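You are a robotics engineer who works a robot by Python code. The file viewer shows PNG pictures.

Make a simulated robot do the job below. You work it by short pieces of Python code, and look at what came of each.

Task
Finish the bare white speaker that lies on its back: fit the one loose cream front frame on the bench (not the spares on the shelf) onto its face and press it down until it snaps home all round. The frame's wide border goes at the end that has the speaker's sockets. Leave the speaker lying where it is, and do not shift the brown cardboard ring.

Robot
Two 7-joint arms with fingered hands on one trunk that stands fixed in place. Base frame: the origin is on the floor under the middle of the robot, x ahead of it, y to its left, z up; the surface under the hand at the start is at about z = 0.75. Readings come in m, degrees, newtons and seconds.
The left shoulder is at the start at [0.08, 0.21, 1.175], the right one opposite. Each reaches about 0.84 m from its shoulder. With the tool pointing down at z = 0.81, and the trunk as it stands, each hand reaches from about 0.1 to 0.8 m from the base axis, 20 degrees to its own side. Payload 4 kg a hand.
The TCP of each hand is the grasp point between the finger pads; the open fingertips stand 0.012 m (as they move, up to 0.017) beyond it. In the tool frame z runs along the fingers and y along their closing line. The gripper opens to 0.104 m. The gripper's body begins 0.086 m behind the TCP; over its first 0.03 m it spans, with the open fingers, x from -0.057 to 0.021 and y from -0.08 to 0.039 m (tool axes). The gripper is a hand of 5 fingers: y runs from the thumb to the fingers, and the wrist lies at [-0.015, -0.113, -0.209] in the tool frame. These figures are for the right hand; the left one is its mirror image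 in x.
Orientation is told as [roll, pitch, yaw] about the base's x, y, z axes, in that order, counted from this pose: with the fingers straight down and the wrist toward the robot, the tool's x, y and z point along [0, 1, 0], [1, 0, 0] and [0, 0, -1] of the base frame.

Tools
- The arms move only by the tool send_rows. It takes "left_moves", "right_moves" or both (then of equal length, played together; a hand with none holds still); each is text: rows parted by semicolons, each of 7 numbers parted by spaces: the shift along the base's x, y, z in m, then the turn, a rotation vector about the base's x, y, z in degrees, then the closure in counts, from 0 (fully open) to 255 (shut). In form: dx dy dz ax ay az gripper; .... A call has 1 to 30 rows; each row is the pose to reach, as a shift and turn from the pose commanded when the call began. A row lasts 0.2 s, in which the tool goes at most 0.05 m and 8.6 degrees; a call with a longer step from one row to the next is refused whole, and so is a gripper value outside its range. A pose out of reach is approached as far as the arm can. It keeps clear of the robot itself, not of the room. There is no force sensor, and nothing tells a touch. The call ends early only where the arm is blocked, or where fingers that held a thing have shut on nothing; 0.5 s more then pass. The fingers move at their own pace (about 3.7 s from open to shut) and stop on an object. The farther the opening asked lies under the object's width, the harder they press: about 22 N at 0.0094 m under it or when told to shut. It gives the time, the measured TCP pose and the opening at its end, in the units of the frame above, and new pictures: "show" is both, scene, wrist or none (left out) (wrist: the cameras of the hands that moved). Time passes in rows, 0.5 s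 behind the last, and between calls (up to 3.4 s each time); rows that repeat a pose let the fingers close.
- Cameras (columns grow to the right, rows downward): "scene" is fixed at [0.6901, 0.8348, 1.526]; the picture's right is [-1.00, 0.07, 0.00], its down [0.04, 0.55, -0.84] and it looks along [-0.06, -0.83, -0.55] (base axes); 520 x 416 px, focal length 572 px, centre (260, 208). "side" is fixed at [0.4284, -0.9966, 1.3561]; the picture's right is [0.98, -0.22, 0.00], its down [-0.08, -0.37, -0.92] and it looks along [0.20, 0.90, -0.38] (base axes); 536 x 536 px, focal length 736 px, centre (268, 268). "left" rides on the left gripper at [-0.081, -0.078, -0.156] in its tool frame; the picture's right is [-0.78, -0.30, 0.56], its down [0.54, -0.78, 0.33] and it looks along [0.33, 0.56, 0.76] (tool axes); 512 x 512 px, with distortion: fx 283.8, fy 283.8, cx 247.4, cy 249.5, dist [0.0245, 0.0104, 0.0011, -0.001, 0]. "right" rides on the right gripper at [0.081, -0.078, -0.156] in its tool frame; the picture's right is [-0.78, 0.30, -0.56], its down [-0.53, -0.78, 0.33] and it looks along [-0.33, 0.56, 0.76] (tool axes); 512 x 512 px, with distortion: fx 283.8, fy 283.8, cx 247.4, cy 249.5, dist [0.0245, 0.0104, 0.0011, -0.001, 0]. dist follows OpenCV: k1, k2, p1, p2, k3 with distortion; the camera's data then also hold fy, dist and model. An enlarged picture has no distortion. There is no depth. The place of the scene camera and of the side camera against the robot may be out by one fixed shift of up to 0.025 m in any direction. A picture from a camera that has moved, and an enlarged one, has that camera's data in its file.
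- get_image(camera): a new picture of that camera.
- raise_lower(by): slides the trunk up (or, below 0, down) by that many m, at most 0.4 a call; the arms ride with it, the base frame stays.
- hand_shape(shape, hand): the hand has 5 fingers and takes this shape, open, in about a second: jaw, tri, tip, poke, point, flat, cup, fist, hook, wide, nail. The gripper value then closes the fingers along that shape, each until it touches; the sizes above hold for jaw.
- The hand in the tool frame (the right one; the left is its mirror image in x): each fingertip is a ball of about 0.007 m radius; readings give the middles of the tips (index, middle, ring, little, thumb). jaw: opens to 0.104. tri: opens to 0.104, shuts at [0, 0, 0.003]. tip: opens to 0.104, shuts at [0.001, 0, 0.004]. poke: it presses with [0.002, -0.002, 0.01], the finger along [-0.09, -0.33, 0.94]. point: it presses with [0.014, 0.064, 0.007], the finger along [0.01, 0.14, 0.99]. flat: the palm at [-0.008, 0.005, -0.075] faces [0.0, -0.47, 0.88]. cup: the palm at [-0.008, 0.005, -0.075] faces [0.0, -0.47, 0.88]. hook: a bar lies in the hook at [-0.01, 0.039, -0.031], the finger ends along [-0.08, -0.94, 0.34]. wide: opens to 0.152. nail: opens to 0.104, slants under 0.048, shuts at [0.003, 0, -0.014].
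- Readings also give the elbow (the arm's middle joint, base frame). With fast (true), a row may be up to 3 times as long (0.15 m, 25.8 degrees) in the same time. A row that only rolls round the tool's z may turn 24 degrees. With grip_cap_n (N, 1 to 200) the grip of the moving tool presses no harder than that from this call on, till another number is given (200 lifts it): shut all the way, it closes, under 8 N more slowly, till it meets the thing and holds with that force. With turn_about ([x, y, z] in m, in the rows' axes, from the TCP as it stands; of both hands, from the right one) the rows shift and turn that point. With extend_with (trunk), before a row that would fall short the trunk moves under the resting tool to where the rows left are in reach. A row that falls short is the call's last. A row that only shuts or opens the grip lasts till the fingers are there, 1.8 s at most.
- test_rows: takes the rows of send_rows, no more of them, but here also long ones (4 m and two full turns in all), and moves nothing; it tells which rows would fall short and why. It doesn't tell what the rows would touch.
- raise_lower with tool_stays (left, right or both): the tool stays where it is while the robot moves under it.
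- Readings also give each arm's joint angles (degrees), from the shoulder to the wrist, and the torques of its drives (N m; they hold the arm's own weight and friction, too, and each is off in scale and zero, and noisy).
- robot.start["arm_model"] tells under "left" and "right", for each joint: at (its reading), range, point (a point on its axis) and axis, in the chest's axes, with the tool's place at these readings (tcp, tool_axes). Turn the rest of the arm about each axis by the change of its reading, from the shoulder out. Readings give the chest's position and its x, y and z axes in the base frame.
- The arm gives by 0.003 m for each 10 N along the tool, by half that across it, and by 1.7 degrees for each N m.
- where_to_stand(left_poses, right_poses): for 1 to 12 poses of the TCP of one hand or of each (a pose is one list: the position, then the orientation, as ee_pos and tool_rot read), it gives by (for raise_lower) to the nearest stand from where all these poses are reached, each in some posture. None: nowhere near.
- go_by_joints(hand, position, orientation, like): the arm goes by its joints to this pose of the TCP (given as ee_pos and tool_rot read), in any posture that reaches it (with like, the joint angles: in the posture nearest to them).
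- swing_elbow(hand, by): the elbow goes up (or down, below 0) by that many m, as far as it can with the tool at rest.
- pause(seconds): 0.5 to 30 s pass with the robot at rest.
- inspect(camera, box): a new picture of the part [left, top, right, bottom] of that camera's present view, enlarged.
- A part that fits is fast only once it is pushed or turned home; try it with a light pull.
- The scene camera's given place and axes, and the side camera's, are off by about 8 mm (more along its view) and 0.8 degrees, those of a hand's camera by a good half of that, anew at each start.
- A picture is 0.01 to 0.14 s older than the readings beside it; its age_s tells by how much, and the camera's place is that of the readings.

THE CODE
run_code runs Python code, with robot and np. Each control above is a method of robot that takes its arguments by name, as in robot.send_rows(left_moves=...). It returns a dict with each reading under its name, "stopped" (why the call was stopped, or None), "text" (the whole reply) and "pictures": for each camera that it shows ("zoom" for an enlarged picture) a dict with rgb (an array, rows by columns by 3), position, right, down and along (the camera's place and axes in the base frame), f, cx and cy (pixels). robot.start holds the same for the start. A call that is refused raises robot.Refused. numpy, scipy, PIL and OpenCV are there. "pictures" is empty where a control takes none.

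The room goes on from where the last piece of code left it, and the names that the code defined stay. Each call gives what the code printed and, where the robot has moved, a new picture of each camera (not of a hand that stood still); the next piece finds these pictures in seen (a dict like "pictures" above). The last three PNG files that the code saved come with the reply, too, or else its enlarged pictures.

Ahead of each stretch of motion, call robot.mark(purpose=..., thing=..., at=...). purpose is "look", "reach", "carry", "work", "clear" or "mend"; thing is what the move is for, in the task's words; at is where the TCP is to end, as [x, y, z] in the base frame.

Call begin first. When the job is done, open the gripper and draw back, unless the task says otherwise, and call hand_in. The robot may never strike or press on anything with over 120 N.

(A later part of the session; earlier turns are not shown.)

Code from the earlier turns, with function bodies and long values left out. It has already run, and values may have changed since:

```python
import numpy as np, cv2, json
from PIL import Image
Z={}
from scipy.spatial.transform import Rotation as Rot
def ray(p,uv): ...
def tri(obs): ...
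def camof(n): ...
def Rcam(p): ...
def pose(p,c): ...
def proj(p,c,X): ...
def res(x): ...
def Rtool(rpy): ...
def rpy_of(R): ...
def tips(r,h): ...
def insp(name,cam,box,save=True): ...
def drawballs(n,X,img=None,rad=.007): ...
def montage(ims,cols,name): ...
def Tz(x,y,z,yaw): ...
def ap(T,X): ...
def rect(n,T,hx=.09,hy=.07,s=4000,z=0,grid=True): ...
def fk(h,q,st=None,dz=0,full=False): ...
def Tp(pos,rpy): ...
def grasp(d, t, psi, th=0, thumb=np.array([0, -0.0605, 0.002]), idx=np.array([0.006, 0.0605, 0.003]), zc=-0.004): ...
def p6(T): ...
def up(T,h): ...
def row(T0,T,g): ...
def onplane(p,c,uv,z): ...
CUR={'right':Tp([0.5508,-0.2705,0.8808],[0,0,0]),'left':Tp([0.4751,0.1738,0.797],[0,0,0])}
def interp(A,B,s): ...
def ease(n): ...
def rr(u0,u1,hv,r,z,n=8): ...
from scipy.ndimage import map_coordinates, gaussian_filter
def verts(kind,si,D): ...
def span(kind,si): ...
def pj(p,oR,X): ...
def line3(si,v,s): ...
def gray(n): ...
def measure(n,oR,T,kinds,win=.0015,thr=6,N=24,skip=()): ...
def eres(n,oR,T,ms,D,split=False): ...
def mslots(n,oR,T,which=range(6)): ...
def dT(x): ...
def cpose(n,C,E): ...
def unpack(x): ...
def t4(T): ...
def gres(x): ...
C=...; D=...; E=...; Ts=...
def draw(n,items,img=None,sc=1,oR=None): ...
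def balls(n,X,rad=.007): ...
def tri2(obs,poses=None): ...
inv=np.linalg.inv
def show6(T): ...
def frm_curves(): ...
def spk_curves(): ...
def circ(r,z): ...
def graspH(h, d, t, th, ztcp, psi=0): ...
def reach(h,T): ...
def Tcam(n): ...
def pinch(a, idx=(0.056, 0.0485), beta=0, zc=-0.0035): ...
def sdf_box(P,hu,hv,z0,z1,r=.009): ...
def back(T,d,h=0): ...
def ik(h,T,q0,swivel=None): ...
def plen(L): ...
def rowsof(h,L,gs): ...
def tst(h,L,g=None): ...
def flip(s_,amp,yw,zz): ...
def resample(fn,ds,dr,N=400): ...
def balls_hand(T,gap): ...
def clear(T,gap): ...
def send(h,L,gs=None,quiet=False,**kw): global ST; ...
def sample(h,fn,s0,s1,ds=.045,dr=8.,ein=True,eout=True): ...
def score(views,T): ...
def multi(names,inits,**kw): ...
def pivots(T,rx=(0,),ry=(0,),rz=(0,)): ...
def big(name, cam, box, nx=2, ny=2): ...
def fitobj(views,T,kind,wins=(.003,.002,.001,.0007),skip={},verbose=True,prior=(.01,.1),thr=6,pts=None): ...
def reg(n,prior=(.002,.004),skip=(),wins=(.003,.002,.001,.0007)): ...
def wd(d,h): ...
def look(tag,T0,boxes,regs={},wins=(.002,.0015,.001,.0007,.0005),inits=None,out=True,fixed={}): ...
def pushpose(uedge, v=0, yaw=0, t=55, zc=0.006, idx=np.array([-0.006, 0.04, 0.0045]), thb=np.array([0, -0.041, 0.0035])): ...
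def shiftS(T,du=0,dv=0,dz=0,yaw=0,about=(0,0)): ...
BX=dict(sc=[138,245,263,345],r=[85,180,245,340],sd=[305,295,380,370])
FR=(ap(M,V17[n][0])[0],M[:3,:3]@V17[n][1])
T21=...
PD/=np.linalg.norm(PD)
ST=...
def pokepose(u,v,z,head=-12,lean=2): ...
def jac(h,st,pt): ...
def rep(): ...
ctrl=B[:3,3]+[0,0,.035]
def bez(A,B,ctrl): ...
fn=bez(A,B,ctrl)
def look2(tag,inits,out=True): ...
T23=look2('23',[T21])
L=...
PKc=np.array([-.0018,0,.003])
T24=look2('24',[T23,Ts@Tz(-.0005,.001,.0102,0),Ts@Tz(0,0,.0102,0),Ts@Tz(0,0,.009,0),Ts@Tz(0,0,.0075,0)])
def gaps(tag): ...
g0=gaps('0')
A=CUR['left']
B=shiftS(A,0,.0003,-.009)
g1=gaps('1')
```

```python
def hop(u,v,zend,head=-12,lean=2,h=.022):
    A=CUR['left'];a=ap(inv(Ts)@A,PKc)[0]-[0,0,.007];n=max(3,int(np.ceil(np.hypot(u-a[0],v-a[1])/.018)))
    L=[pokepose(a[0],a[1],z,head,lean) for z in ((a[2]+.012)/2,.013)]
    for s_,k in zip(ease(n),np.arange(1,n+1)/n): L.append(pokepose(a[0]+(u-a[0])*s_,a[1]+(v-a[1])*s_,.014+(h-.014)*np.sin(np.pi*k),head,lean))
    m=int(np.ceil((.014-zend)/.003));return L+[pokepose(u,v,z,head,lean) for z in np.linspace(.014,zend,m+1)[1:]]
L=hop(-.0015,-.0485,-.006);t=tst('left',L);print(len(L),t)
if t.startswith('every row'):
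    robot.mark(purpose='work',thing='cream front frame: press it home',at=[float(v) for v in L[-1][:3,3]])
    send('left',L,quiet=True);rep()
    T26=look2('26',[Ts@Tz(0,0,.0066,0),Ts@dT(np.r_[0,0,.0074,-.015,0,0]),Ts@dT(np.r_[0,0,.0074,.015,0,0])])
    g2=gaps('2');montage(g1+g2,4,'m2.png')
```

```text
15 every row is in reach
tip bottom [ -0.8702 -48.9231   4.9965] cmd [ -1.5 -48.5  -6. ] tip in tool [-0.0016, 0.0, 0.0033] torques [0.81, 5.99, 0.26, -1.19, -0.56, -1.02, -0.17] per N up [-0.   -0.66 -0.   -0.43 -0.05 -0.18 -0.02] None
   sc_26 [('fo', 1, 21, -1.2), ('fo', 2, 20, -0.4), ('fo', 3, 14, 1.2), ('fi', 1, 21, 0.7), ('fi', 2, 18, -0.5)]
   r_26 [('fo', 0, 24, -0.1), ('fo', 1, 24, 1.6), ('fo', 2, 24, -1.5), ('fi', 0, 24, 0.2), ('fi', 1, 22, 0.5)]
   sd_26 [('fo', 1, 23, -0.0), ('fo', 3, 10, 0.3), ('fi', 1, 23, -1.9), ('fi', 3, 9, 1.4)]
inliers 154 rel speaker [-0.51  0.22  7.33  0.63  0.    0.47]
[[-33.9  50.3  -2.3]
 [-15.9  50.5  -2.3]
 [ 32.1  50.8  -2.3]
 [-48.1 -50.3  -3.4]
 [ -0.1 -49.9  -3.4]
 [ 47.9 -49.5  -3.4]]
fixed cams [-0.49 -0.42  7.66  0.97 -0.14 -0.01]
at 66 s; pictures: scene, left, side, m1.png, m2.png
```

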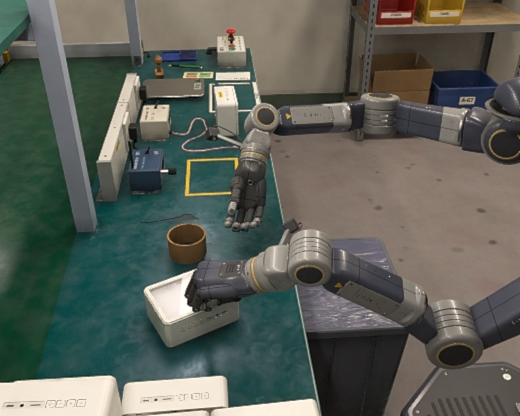

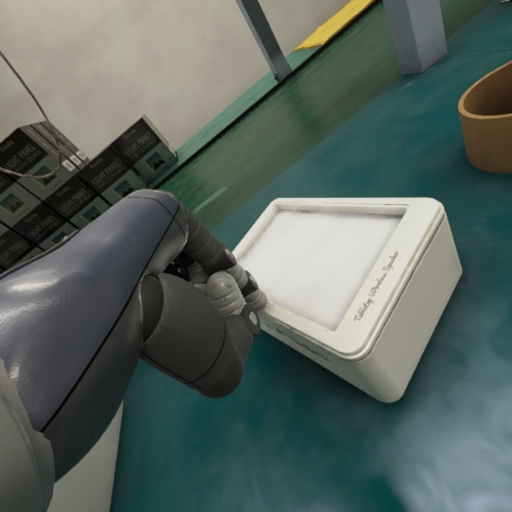

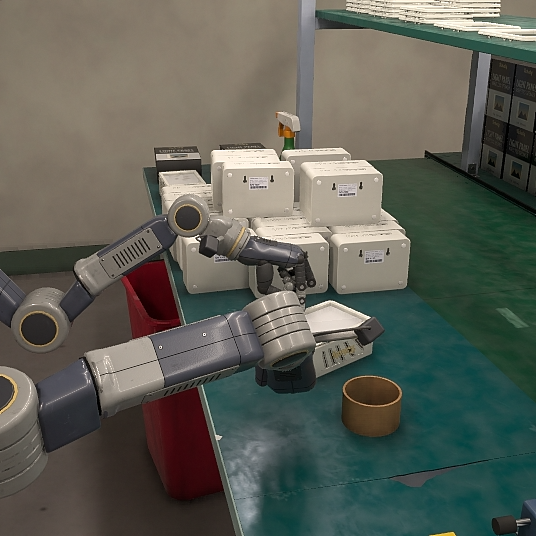

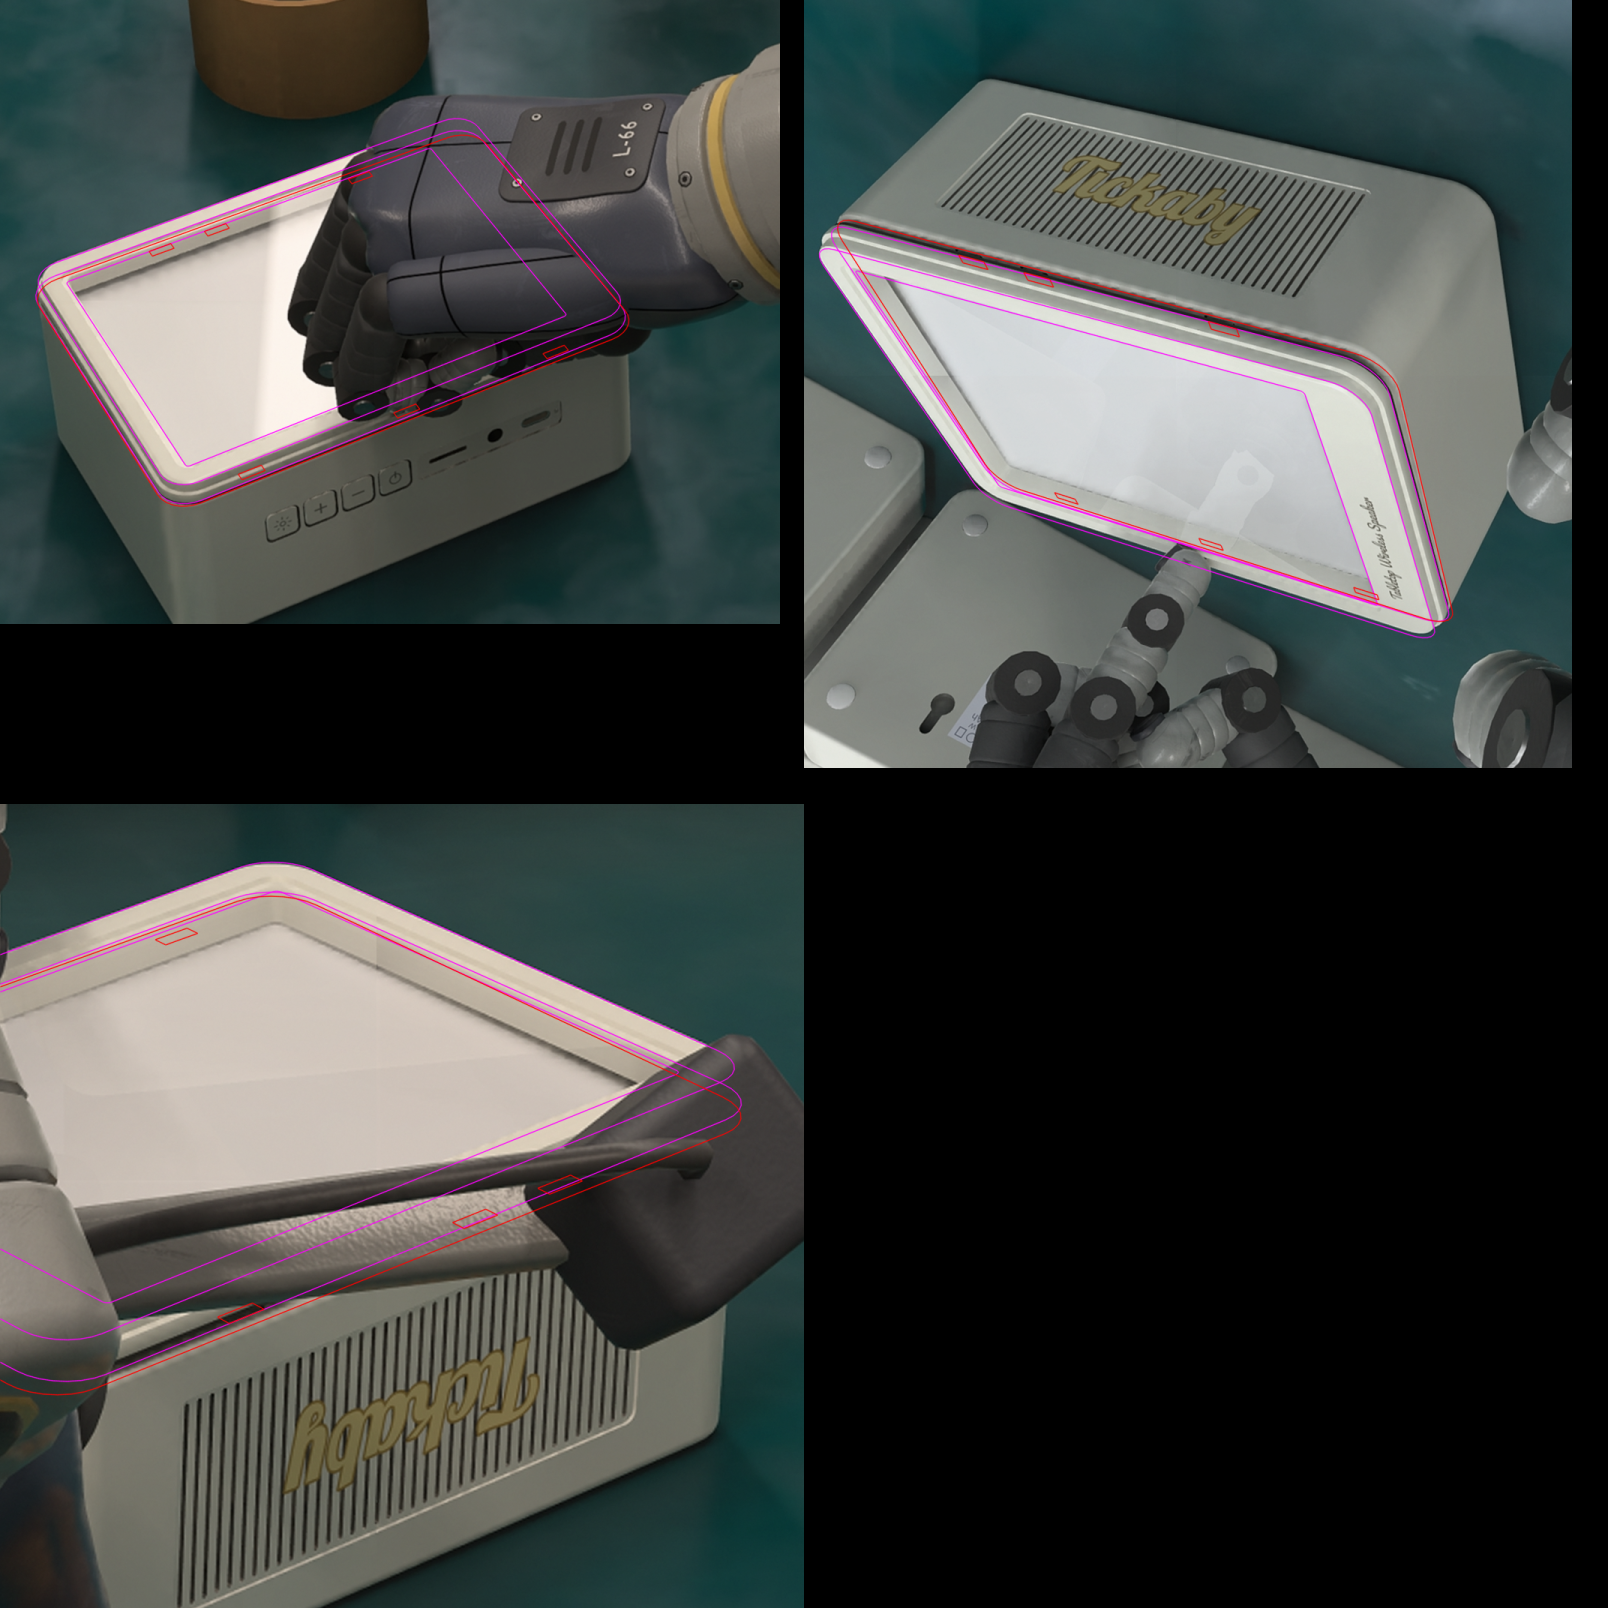

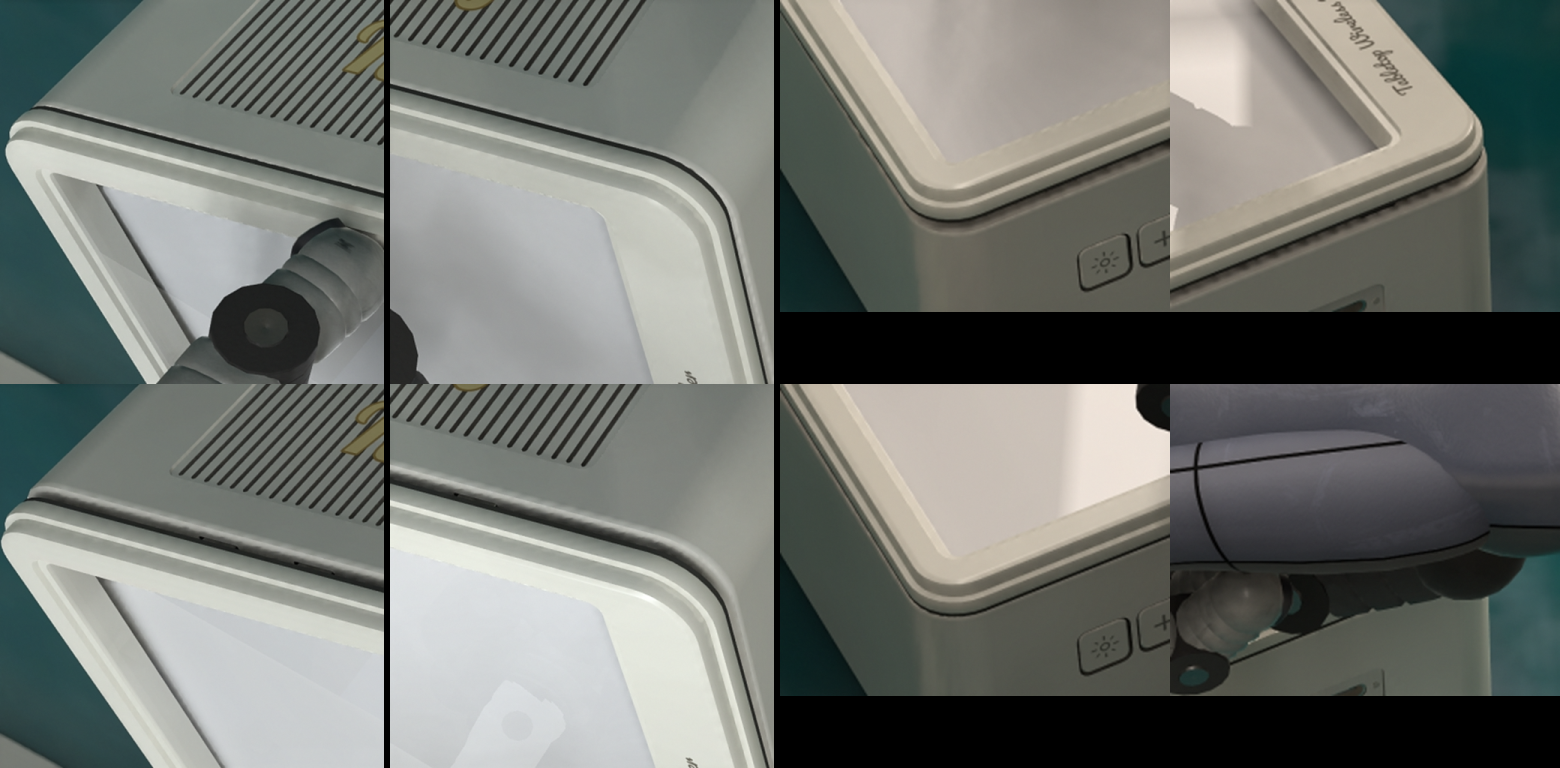

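```python
def seam(tag):
    return [insp('sc_s'+tag,'scene',[156,310,186,334],0)['rgb'],insp('sd_s'+tag,'side',[315,295,345,325],0)['rgb'],insp('l_s'+tag,'left',[310,305,390,385],0)['rgb']]
s0=seam('a')
A=CUR['left'];B=pokepose(-.0015,-.0485,-.018)
send('left',[interp(A,B,s_) for s_ in ease(5)],quiet=True);rep()
s1=seam('b');montage(s0+s1,3,'m1.png')
def prof(n,P3,oR=None,w=.004,along=(1,0,0),ln=.004):
    # brightness along z on a side wall of the speaker (speaker axes)
    oR=oR or cpose(n,C,E);zs=np.arange(-.004,.011,.00005);out=0
    for a in np.linspace(-ln,ln,21):
        uv,_=pj(Z[n],oR,ap(Ts,np.array(P3)+np.array(along)*a+zs[:,None]*[0,0,1]));out=out+map_coordinates(gray(n),[uv[:,1],uv[:,0]],order=1)/21
    return zs,out
for n in('sc_g0a','sc_g1a','sc_sa','sc_sb'):
    zs,o=prof(n,[-.056,-.0537,0]);m=(zs>-.002)&(zs<.004);print(n,'dark line at',round(zs[m][o[m].argmin()]*1e3,2),'step at',round(zs[(zs>.002)&(zs<.007)][o[(zs>.002)&(zs<.007)].argmax()]*1e3,2))
```

```text
tip bottom [  0.1524 -49.6444   4.3216] cmd [ -1.5 -48.5 -18. ] tip in tool [-0.0016, 0.0, 0.0033] torques [1.25, -1.67, 0.25, -6.63, -1.29, -3.05, -0.41] per N up [-0.   -0.67 -0.   -0.43 -0.05 -0.18 -0.02] None
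sc_g0a dark line at 1.95 step at 5.8
sc_g1a dark line at 2.7 step at 6.6
sc_sa dark line at -0.0 step at 3.6
sc_sb dark line at 0.3 step at 3.95
at 67 s; pictures: scene, side, m1.png
```

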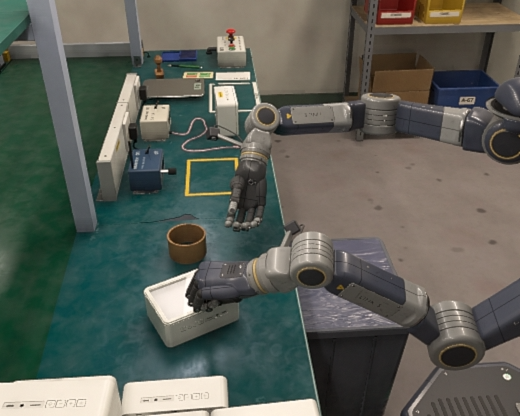

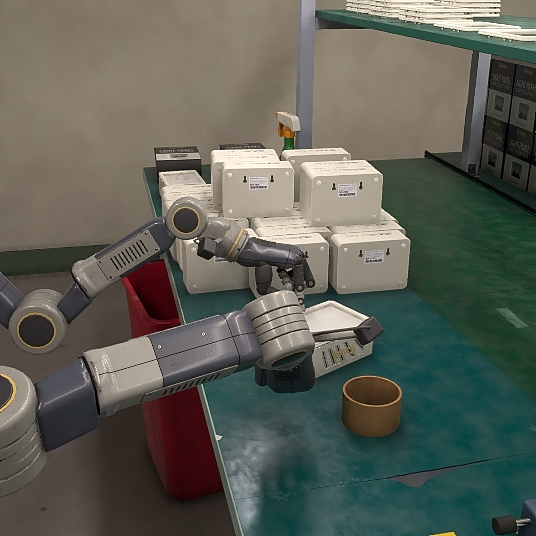

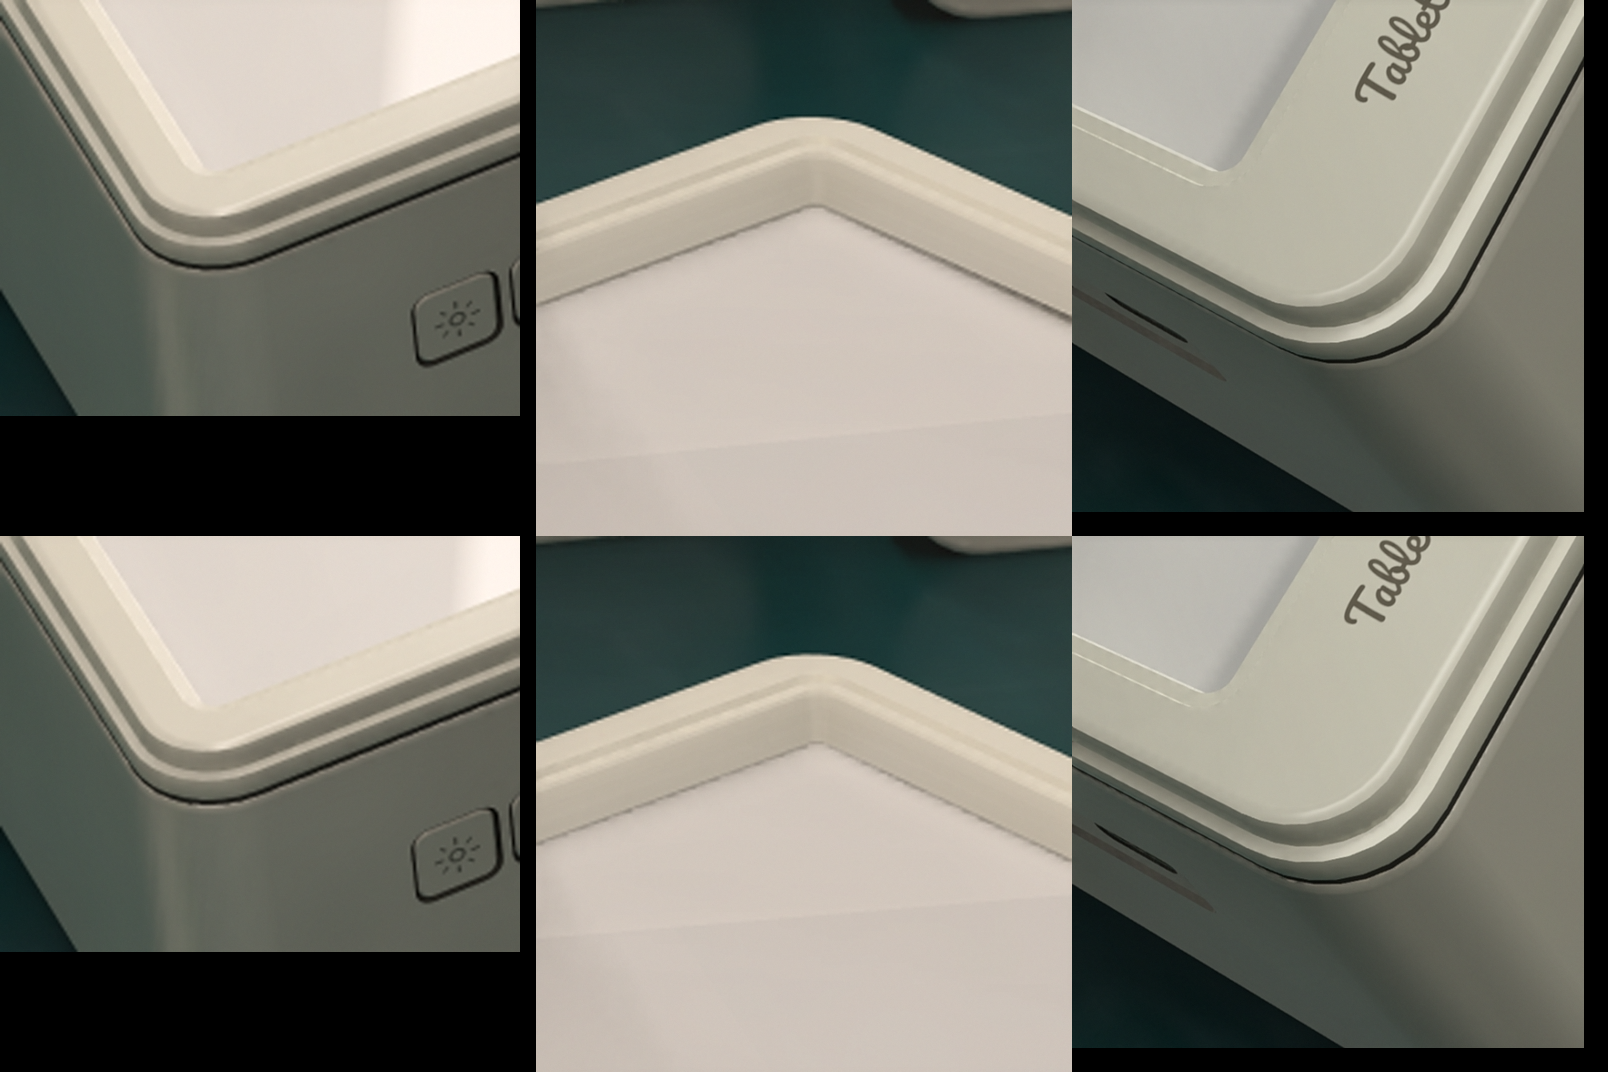

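```python
g3=gaps('3');montage(g1+g2+g3,4,'m2.png')
Image.fromarray(big('l_27','left',[225,180,470,425])['rgb']).save('m1.png')
```

```text
at 67 s; pictures: m2.png, m1.png
```

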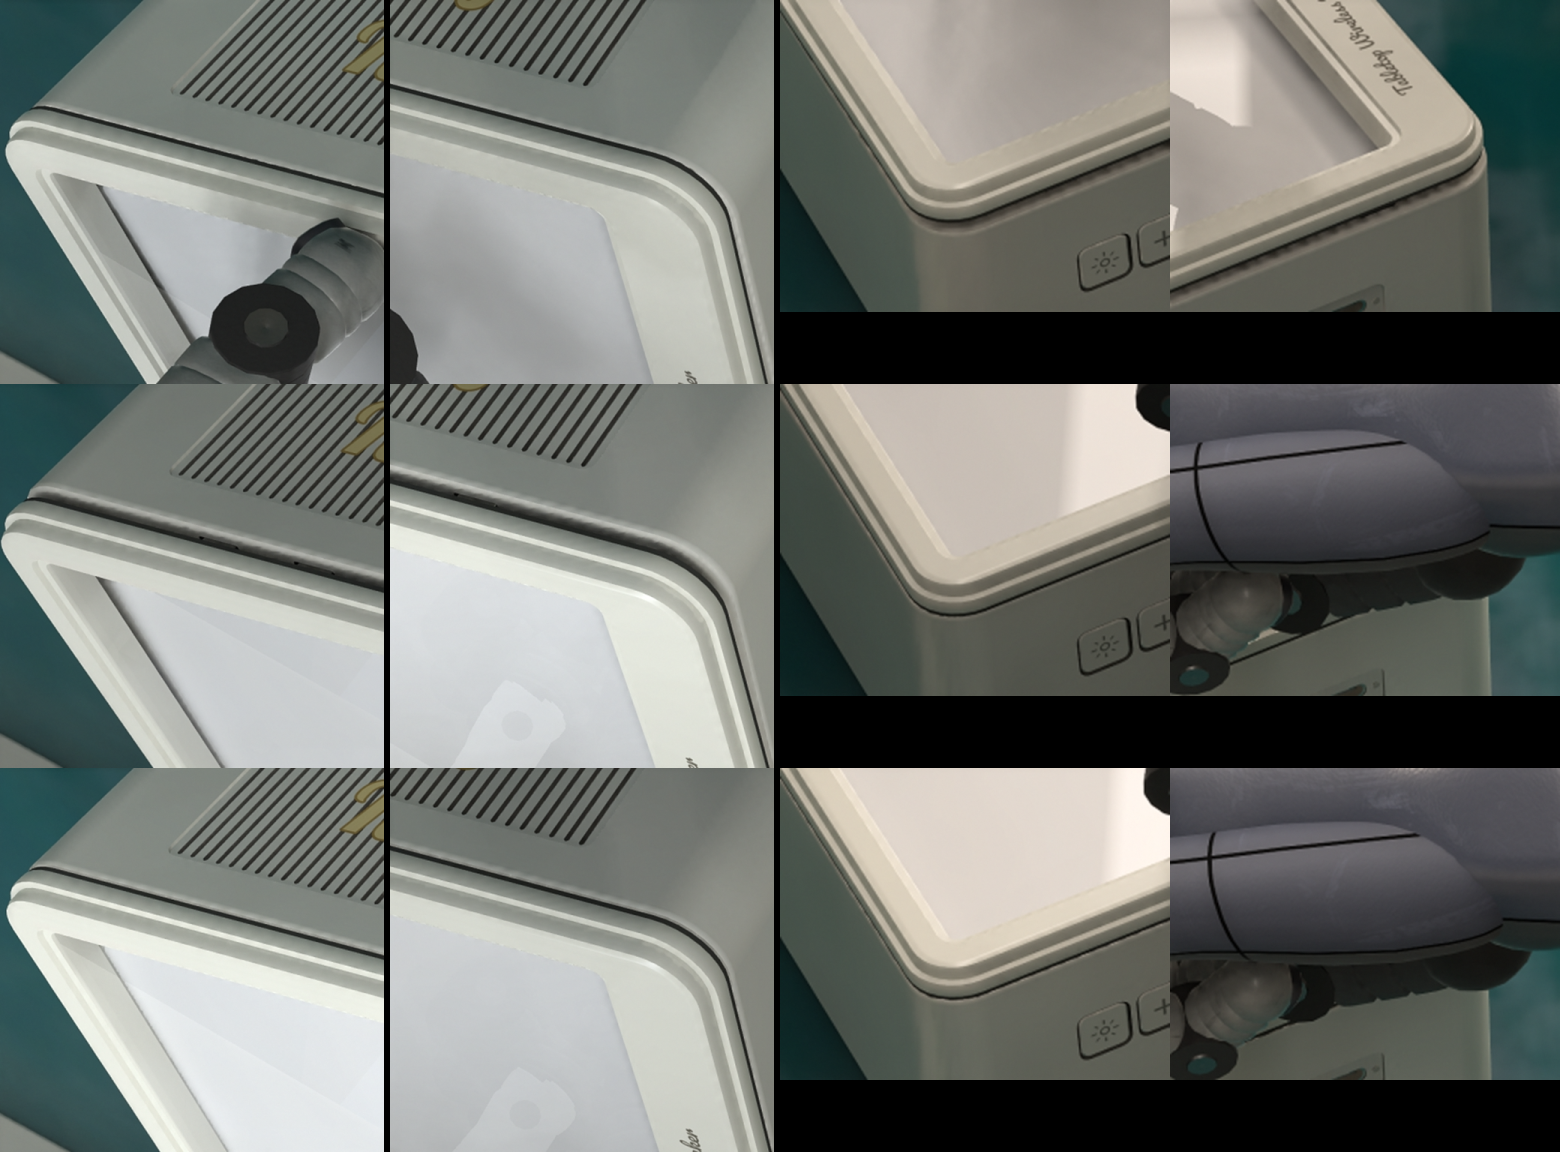

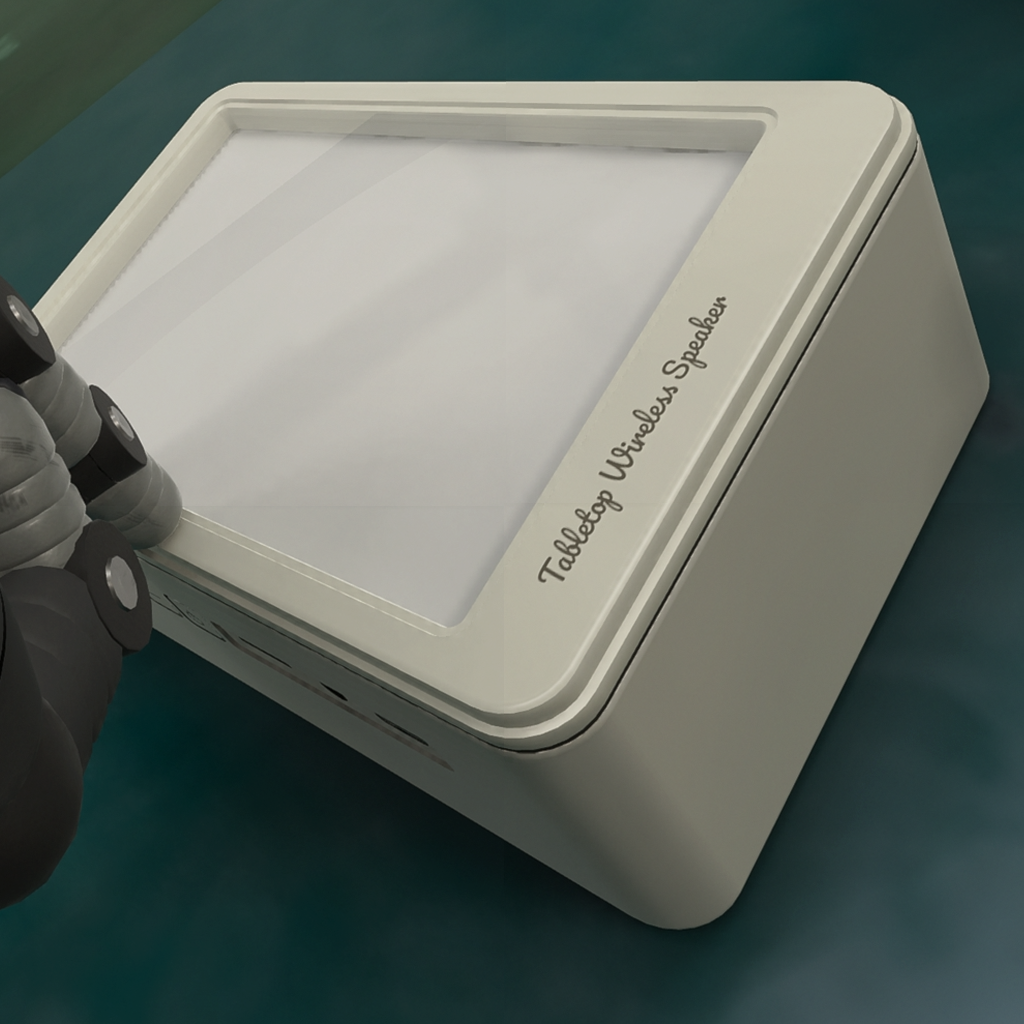

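```python
def seamz(tag):
    a=insp('r_q'+tag,'right',[88,195,228,335],0);b=insp('sc_q'+tag,'scene',[140,260,250,348],0)
    oR=cpose('r_q'+tag,C,E);out=[]
    for u in(-.04,.04):
        zs=np.arange(-.012,.008,.00005);o=0
        for d_ in np.linspace(-.003,.003,31):
            uv,_=pj(a,FR,ap(Ts,np.array([u+d_,.0538,0])+zs[:,None]*[0,0,1]));o=o+map_coordinates(gray('r_q'+tag),[uv[:,1],uv[:,0]],order=1)/31
        m=(zs>-.004)&(zs<.004);zd=zs[m][o[m].argmin()];m=zs<zd-.003;zg=zs[m][np.gradient(gaussian_filter(o,4))[m].argmax()];out.append(round((zd-zg)*1e3,2))
    for P3,al in(([-.056,-.0537,0],(1,0,0)),([.056,-.0537,0],(1,0,0)),([-.0737,.038,0],(0,1,0)),([-.0737,-.038,0],(0,1,0))):
        zs,o=prof('sc_q'+tag,P3,along=al);m=(zs>-.002)&(zs<.0032);out.append(round(zs[m][o[m].argmin()]*1e3,2))
    print('seam: right side over grille (far, near), left side (far, near), far end (right, left)',[float(v) for v in out]);return [a['rgb'],b['rgb']]
ims=seamz('0')
for i,(u,v,ln) in enumerate([(-.055,-.0483,2),(-.055,.0495,4)]):
    A=CUR['left'];L=hop(u,v,-.021,lean=ln);t=tst('left',L)
    if not t.startswith('every row'): print(t);break
    L0=hop(u,v,-.021,lean=2);L=L0[:2]+[interp(a,b,min(1,(k+1)/3)) for k,(a,b) in enumerate(zip(L0[2:],L[2:]))]
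    robot.mark(purpose='work',thing='cream front frame: press it home',at=[float(x_) for x_ in L[-1][:3,3]])
    send('left',L,quiet=True);rep();ims+=seamz(str(i+1))
    if ST['stopped']: break
montage(ims[0::2]+ims[1::2],len(ims)//2,'m1.png')
```

```text
seam: right side over grille (far, near), left side (far, near), far end (right, left) [9.6, 9.55, 0.5, 1.55, 0.1, 0.6]
tip bottom [-54.331  -49.096    4.9259] cmd [-55.  -48.3 -21. ] tip in tool [-0.0016, 0.0, 0.0033] torques [0.19, -3.08, -0.07, -6.82, -1.39, -3.36, -0.33] per N up [-0.   -0.71 -0.02 -0.45 -0.06 -0.18 -0.02] None
seam: right side over grille (far, near), left side (far, near), far end (right, left) [9.45, 9.55, 0.45, -1.95, -0.05, -1.95]
tip bottom [-57.0281  53.2914   2.4959] cmd [-55.   49.5 -21. ] tip in tool [-0.0025, 0.0031, 0.0044] torques [3.15, -0.19, -0.04, -5.31, -1.18, -3.01, -0.39] per N up [-0.   -0.77 -0.02 -0.48 -0.04 -0.19 -0.02] None
seam: right side over grille (far, near), left side (far, near), far end (right, left) [3.05, 5.05, -1.95, -0.1, -0.35, -1.95]
at 75 s; pictures: scene, left, side, m1.png
```

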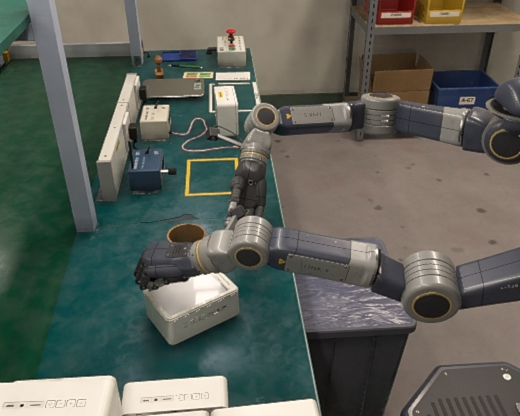

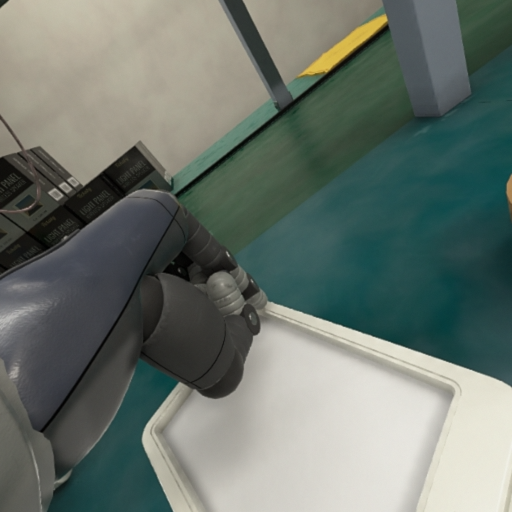

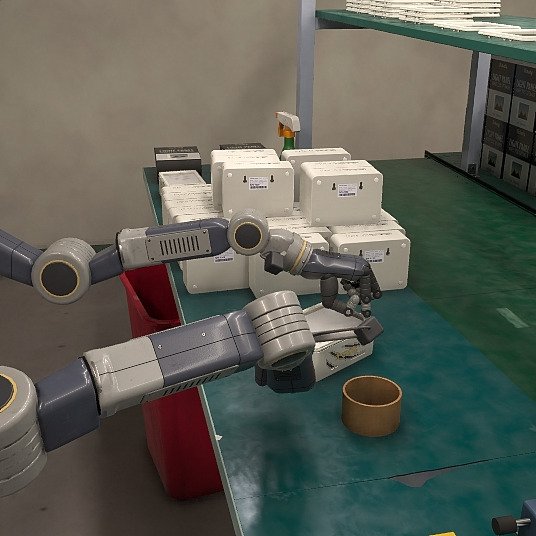

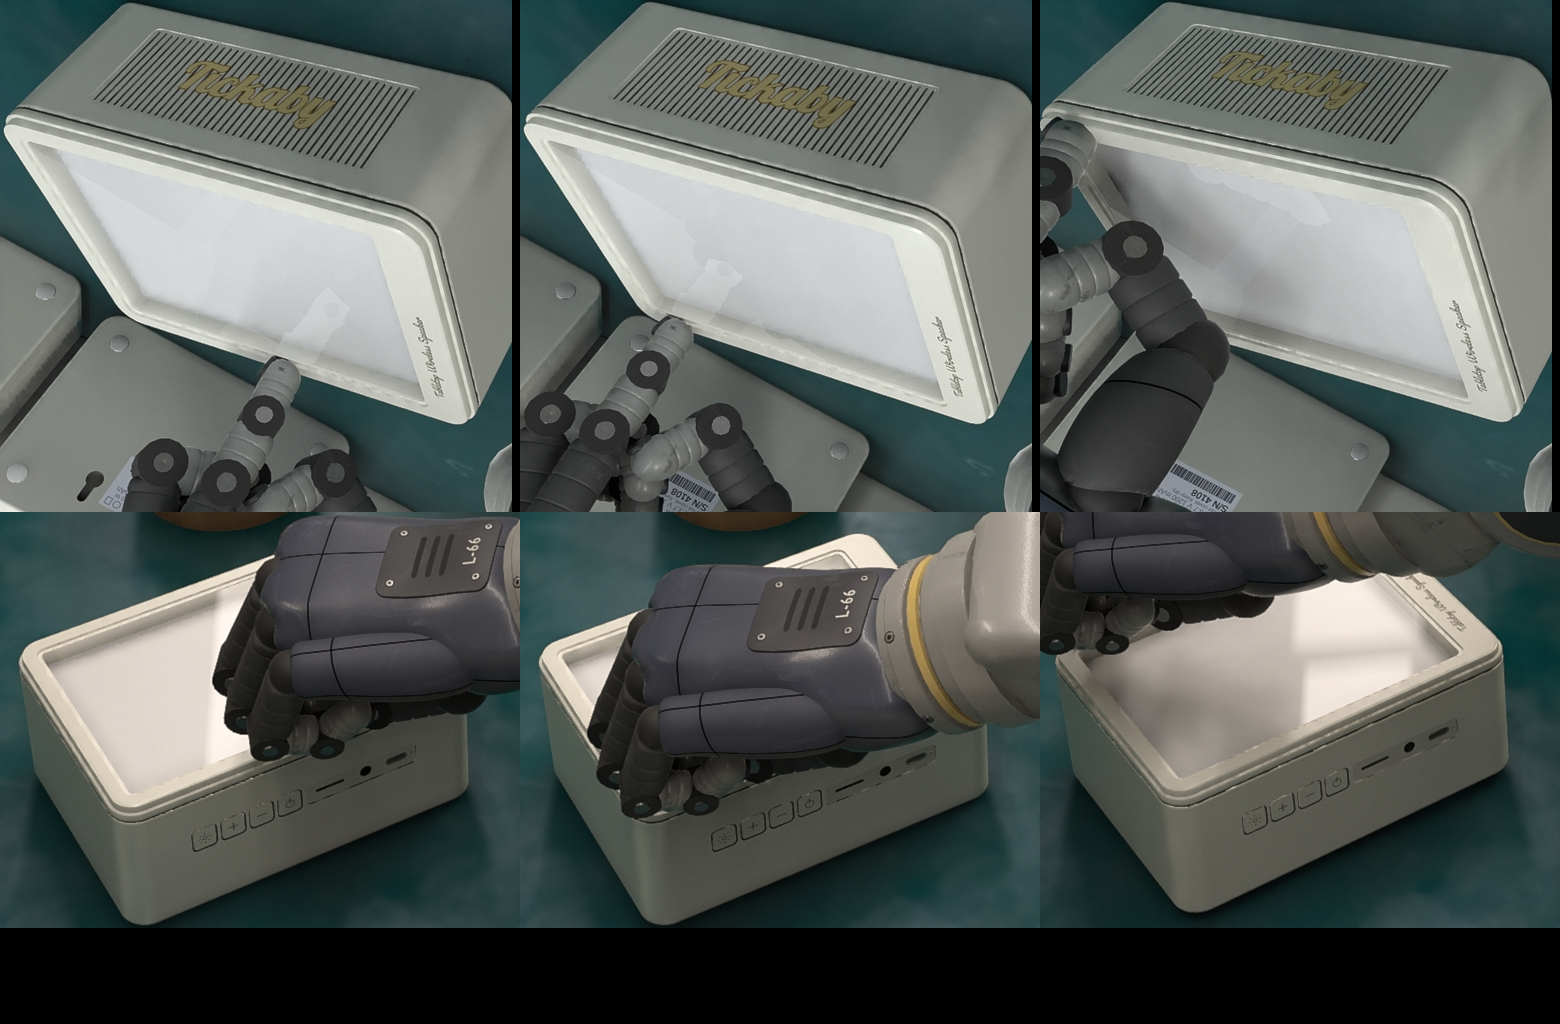

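```python
L=[pokepose(-.055,v,z,lean=4) for v,z in [(.0490,-.019),(.0482,-.016),(.0478,-.012),(.0478,-.008),(.048,-.004),(.0484,-.001),(.0488,.002),(.049,.005),(.049,.008),(.049,.013)]]
L+=[pokepose(u,v,z,lean=l) for u,v,z,l in [(-.048,.048,.02,3.7),(-.03,.047,.026,3.3),(-.005,.045,.028,2.8),(.022,.042,.027,2.4),(.046,.04,.024,2),(.06,.038,.02,2),(.063,.038,.016,2)]]
robot.mark(purpose='work',thing='cream front frame: press it home',at=[float(x_) for x_ in pokepose(.063,.038,.005)[:3,3]])
send('left',L,quiet=True);rep();ims=seamz('3')
big('sc_28','scene',[138,255,263,355]);insp('sd_28','side',[300,295,385,380],0)
Ts28=fitobj({n:cpose(n,C,E) for n in['sc_28','sd_28']},Ts,'s',skip={n:[('st',i) for i in range(4)] for n in['sc_28','sd_28']},prior=(.003,.01));print(show6(inv(Ts)@Ts28))
def spk_all(): return [rr(-D['su'],D['su'],D['sv'],.009,0),rr(-D['su'],D['su'],D['sv'],.009,-D['sh'])]
Image.fromarray(draw('sc_28',[(Ts,spk_all()[1:],(255,0,0))])).save('m1.png');Image.fromarray(big('r_28','right',[85,185,245,345])['rgb']).save('m2.png')
```

```text
tip bottom [64.9615 39.2826 15.048 ] cmd [63. 38. 16.] tip in tool [-0.0031, 0.0002, 0.0029] torques [0.29, 14.78, 0.04, 5.0, 0.05, 1.25, 0.04] per N up [-0.   -0.67  0.02 -0.43 -0.01 -0.19 -0.02] None
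seam: right side over grille (far, near), left side (far, near), far end (right, left) [9.55, 3.15, 0.9, -1.95, -0.65, -1.95]
   sc_28 [('sb', 1, 24, 0.0), ('sb', 3, 24, 0.0)]
   sd_28 [('sb', 2, 22, -0.0)]
[ 2.2   4.65 -0.03 -0.08 -0.06  4.11]
at 79 s; pictures: scene, left, side, m1.png, m2.png
```

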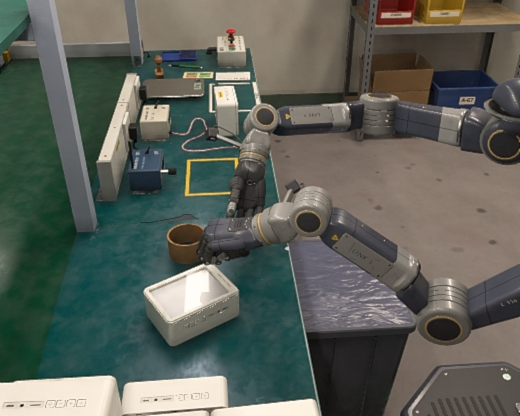

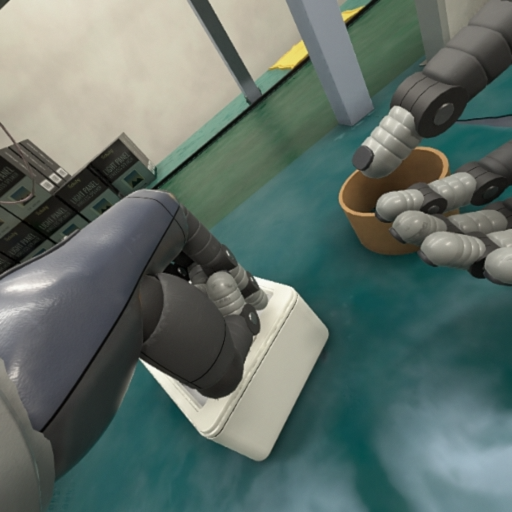

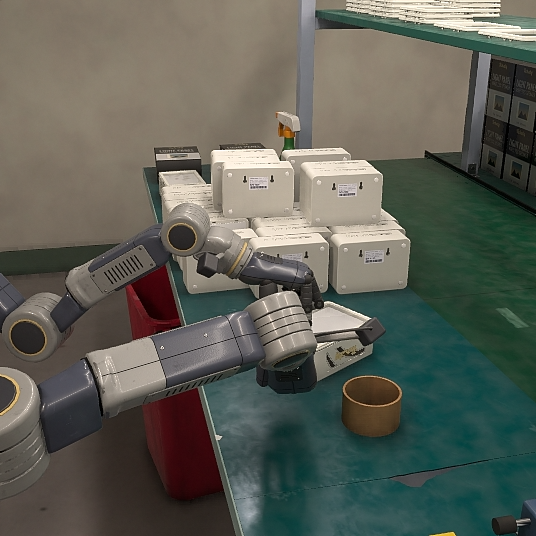

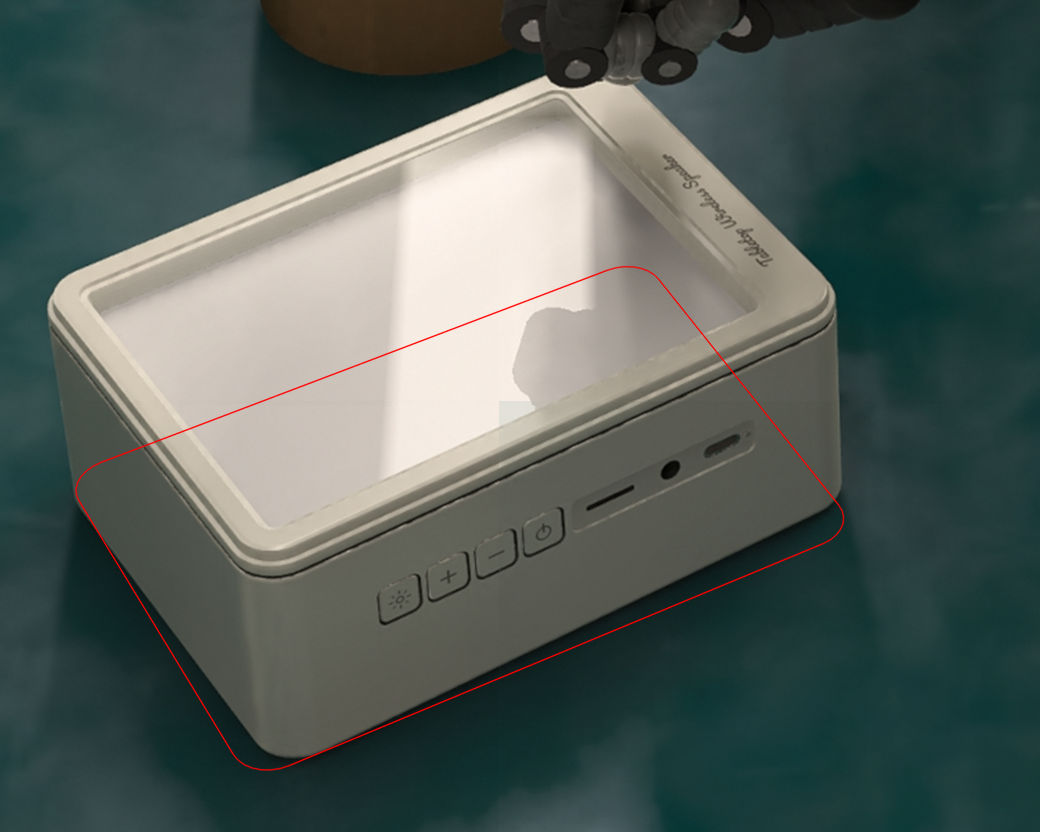

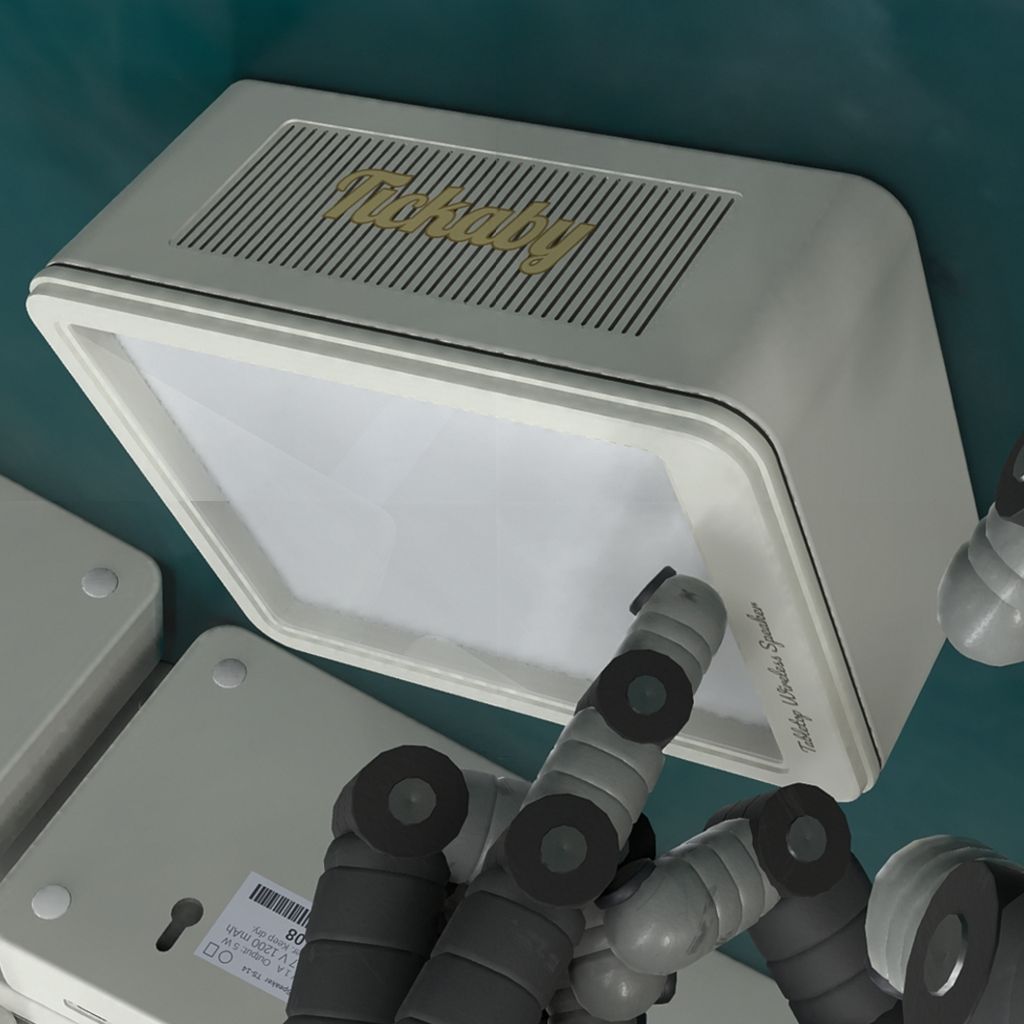

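```python
Ts0=Ts.copy();Ts=Tz(*Ts28[:2,3],Ts0[2,3],np.degrees(t4(Ts28)[3]))
T28=fitobj({n:cpose(n,C,E) for n in['sc_28','sd_28']},Ts@Tz(0,0,.0068,0),'f',wins=(.001,.0007,.0005),thr=5);print(show6(inv(Ts)@T28))
ims=seamz('3')
A=CUR['left'];B=pokepose(.059,.035,.011)
L=[interp(A,B,.45),B]+[pokepose(.059,.035,z) for z in np.linspace(.011,-.02,11)[1:]]
send('left',L,quiet=True);rep();ims+=seamz('4')
montage(ims[0::2]+ims[1::2],len(ims)//2,'m1.png')
```

```text
sc_28 [('fo', 0, 23, 0.2), ('fo', 1, 19, -1.0), ('fo', 2, 24, -0.0), ('fo', 3, 24, -0.0), ('fi', 0, 6, 1.1), ('fi', 1, 14, 0.5)]
   sd_28 [('fo', 1, 24, 0.0), ('fo', 2, 14, -0.1), ('fi', 2, 4, 1.2)]
[-0.67 -0.14  6.77 -0.17 -0.26 -0.11]
seam: right side over grille (far, near), left side (far, near), far end (right, left) [9.45, 9.45, 0.45, 0.55, 0.3, 0.5]
tip bottom [59.9851 35.7486  4.9293] cmd [ 59.  35. -20.] tip in tool [-0.0022, 0.0009, 0.0031] torques [1.0, -4.02, 0.68, -8.48, -0.38, -4.02, -0.38] per N up [-0.   -0.69  0.01 -0.45 -0.01 -0.19 -0.02] None
seam: right side over grille (far, near), left side (far, near), far end (right, left) [9.3, 9.35, 0.55, 0.65, 0.5, 0.4]
at 82 s; pictures: scene, left, side, m1.png
```

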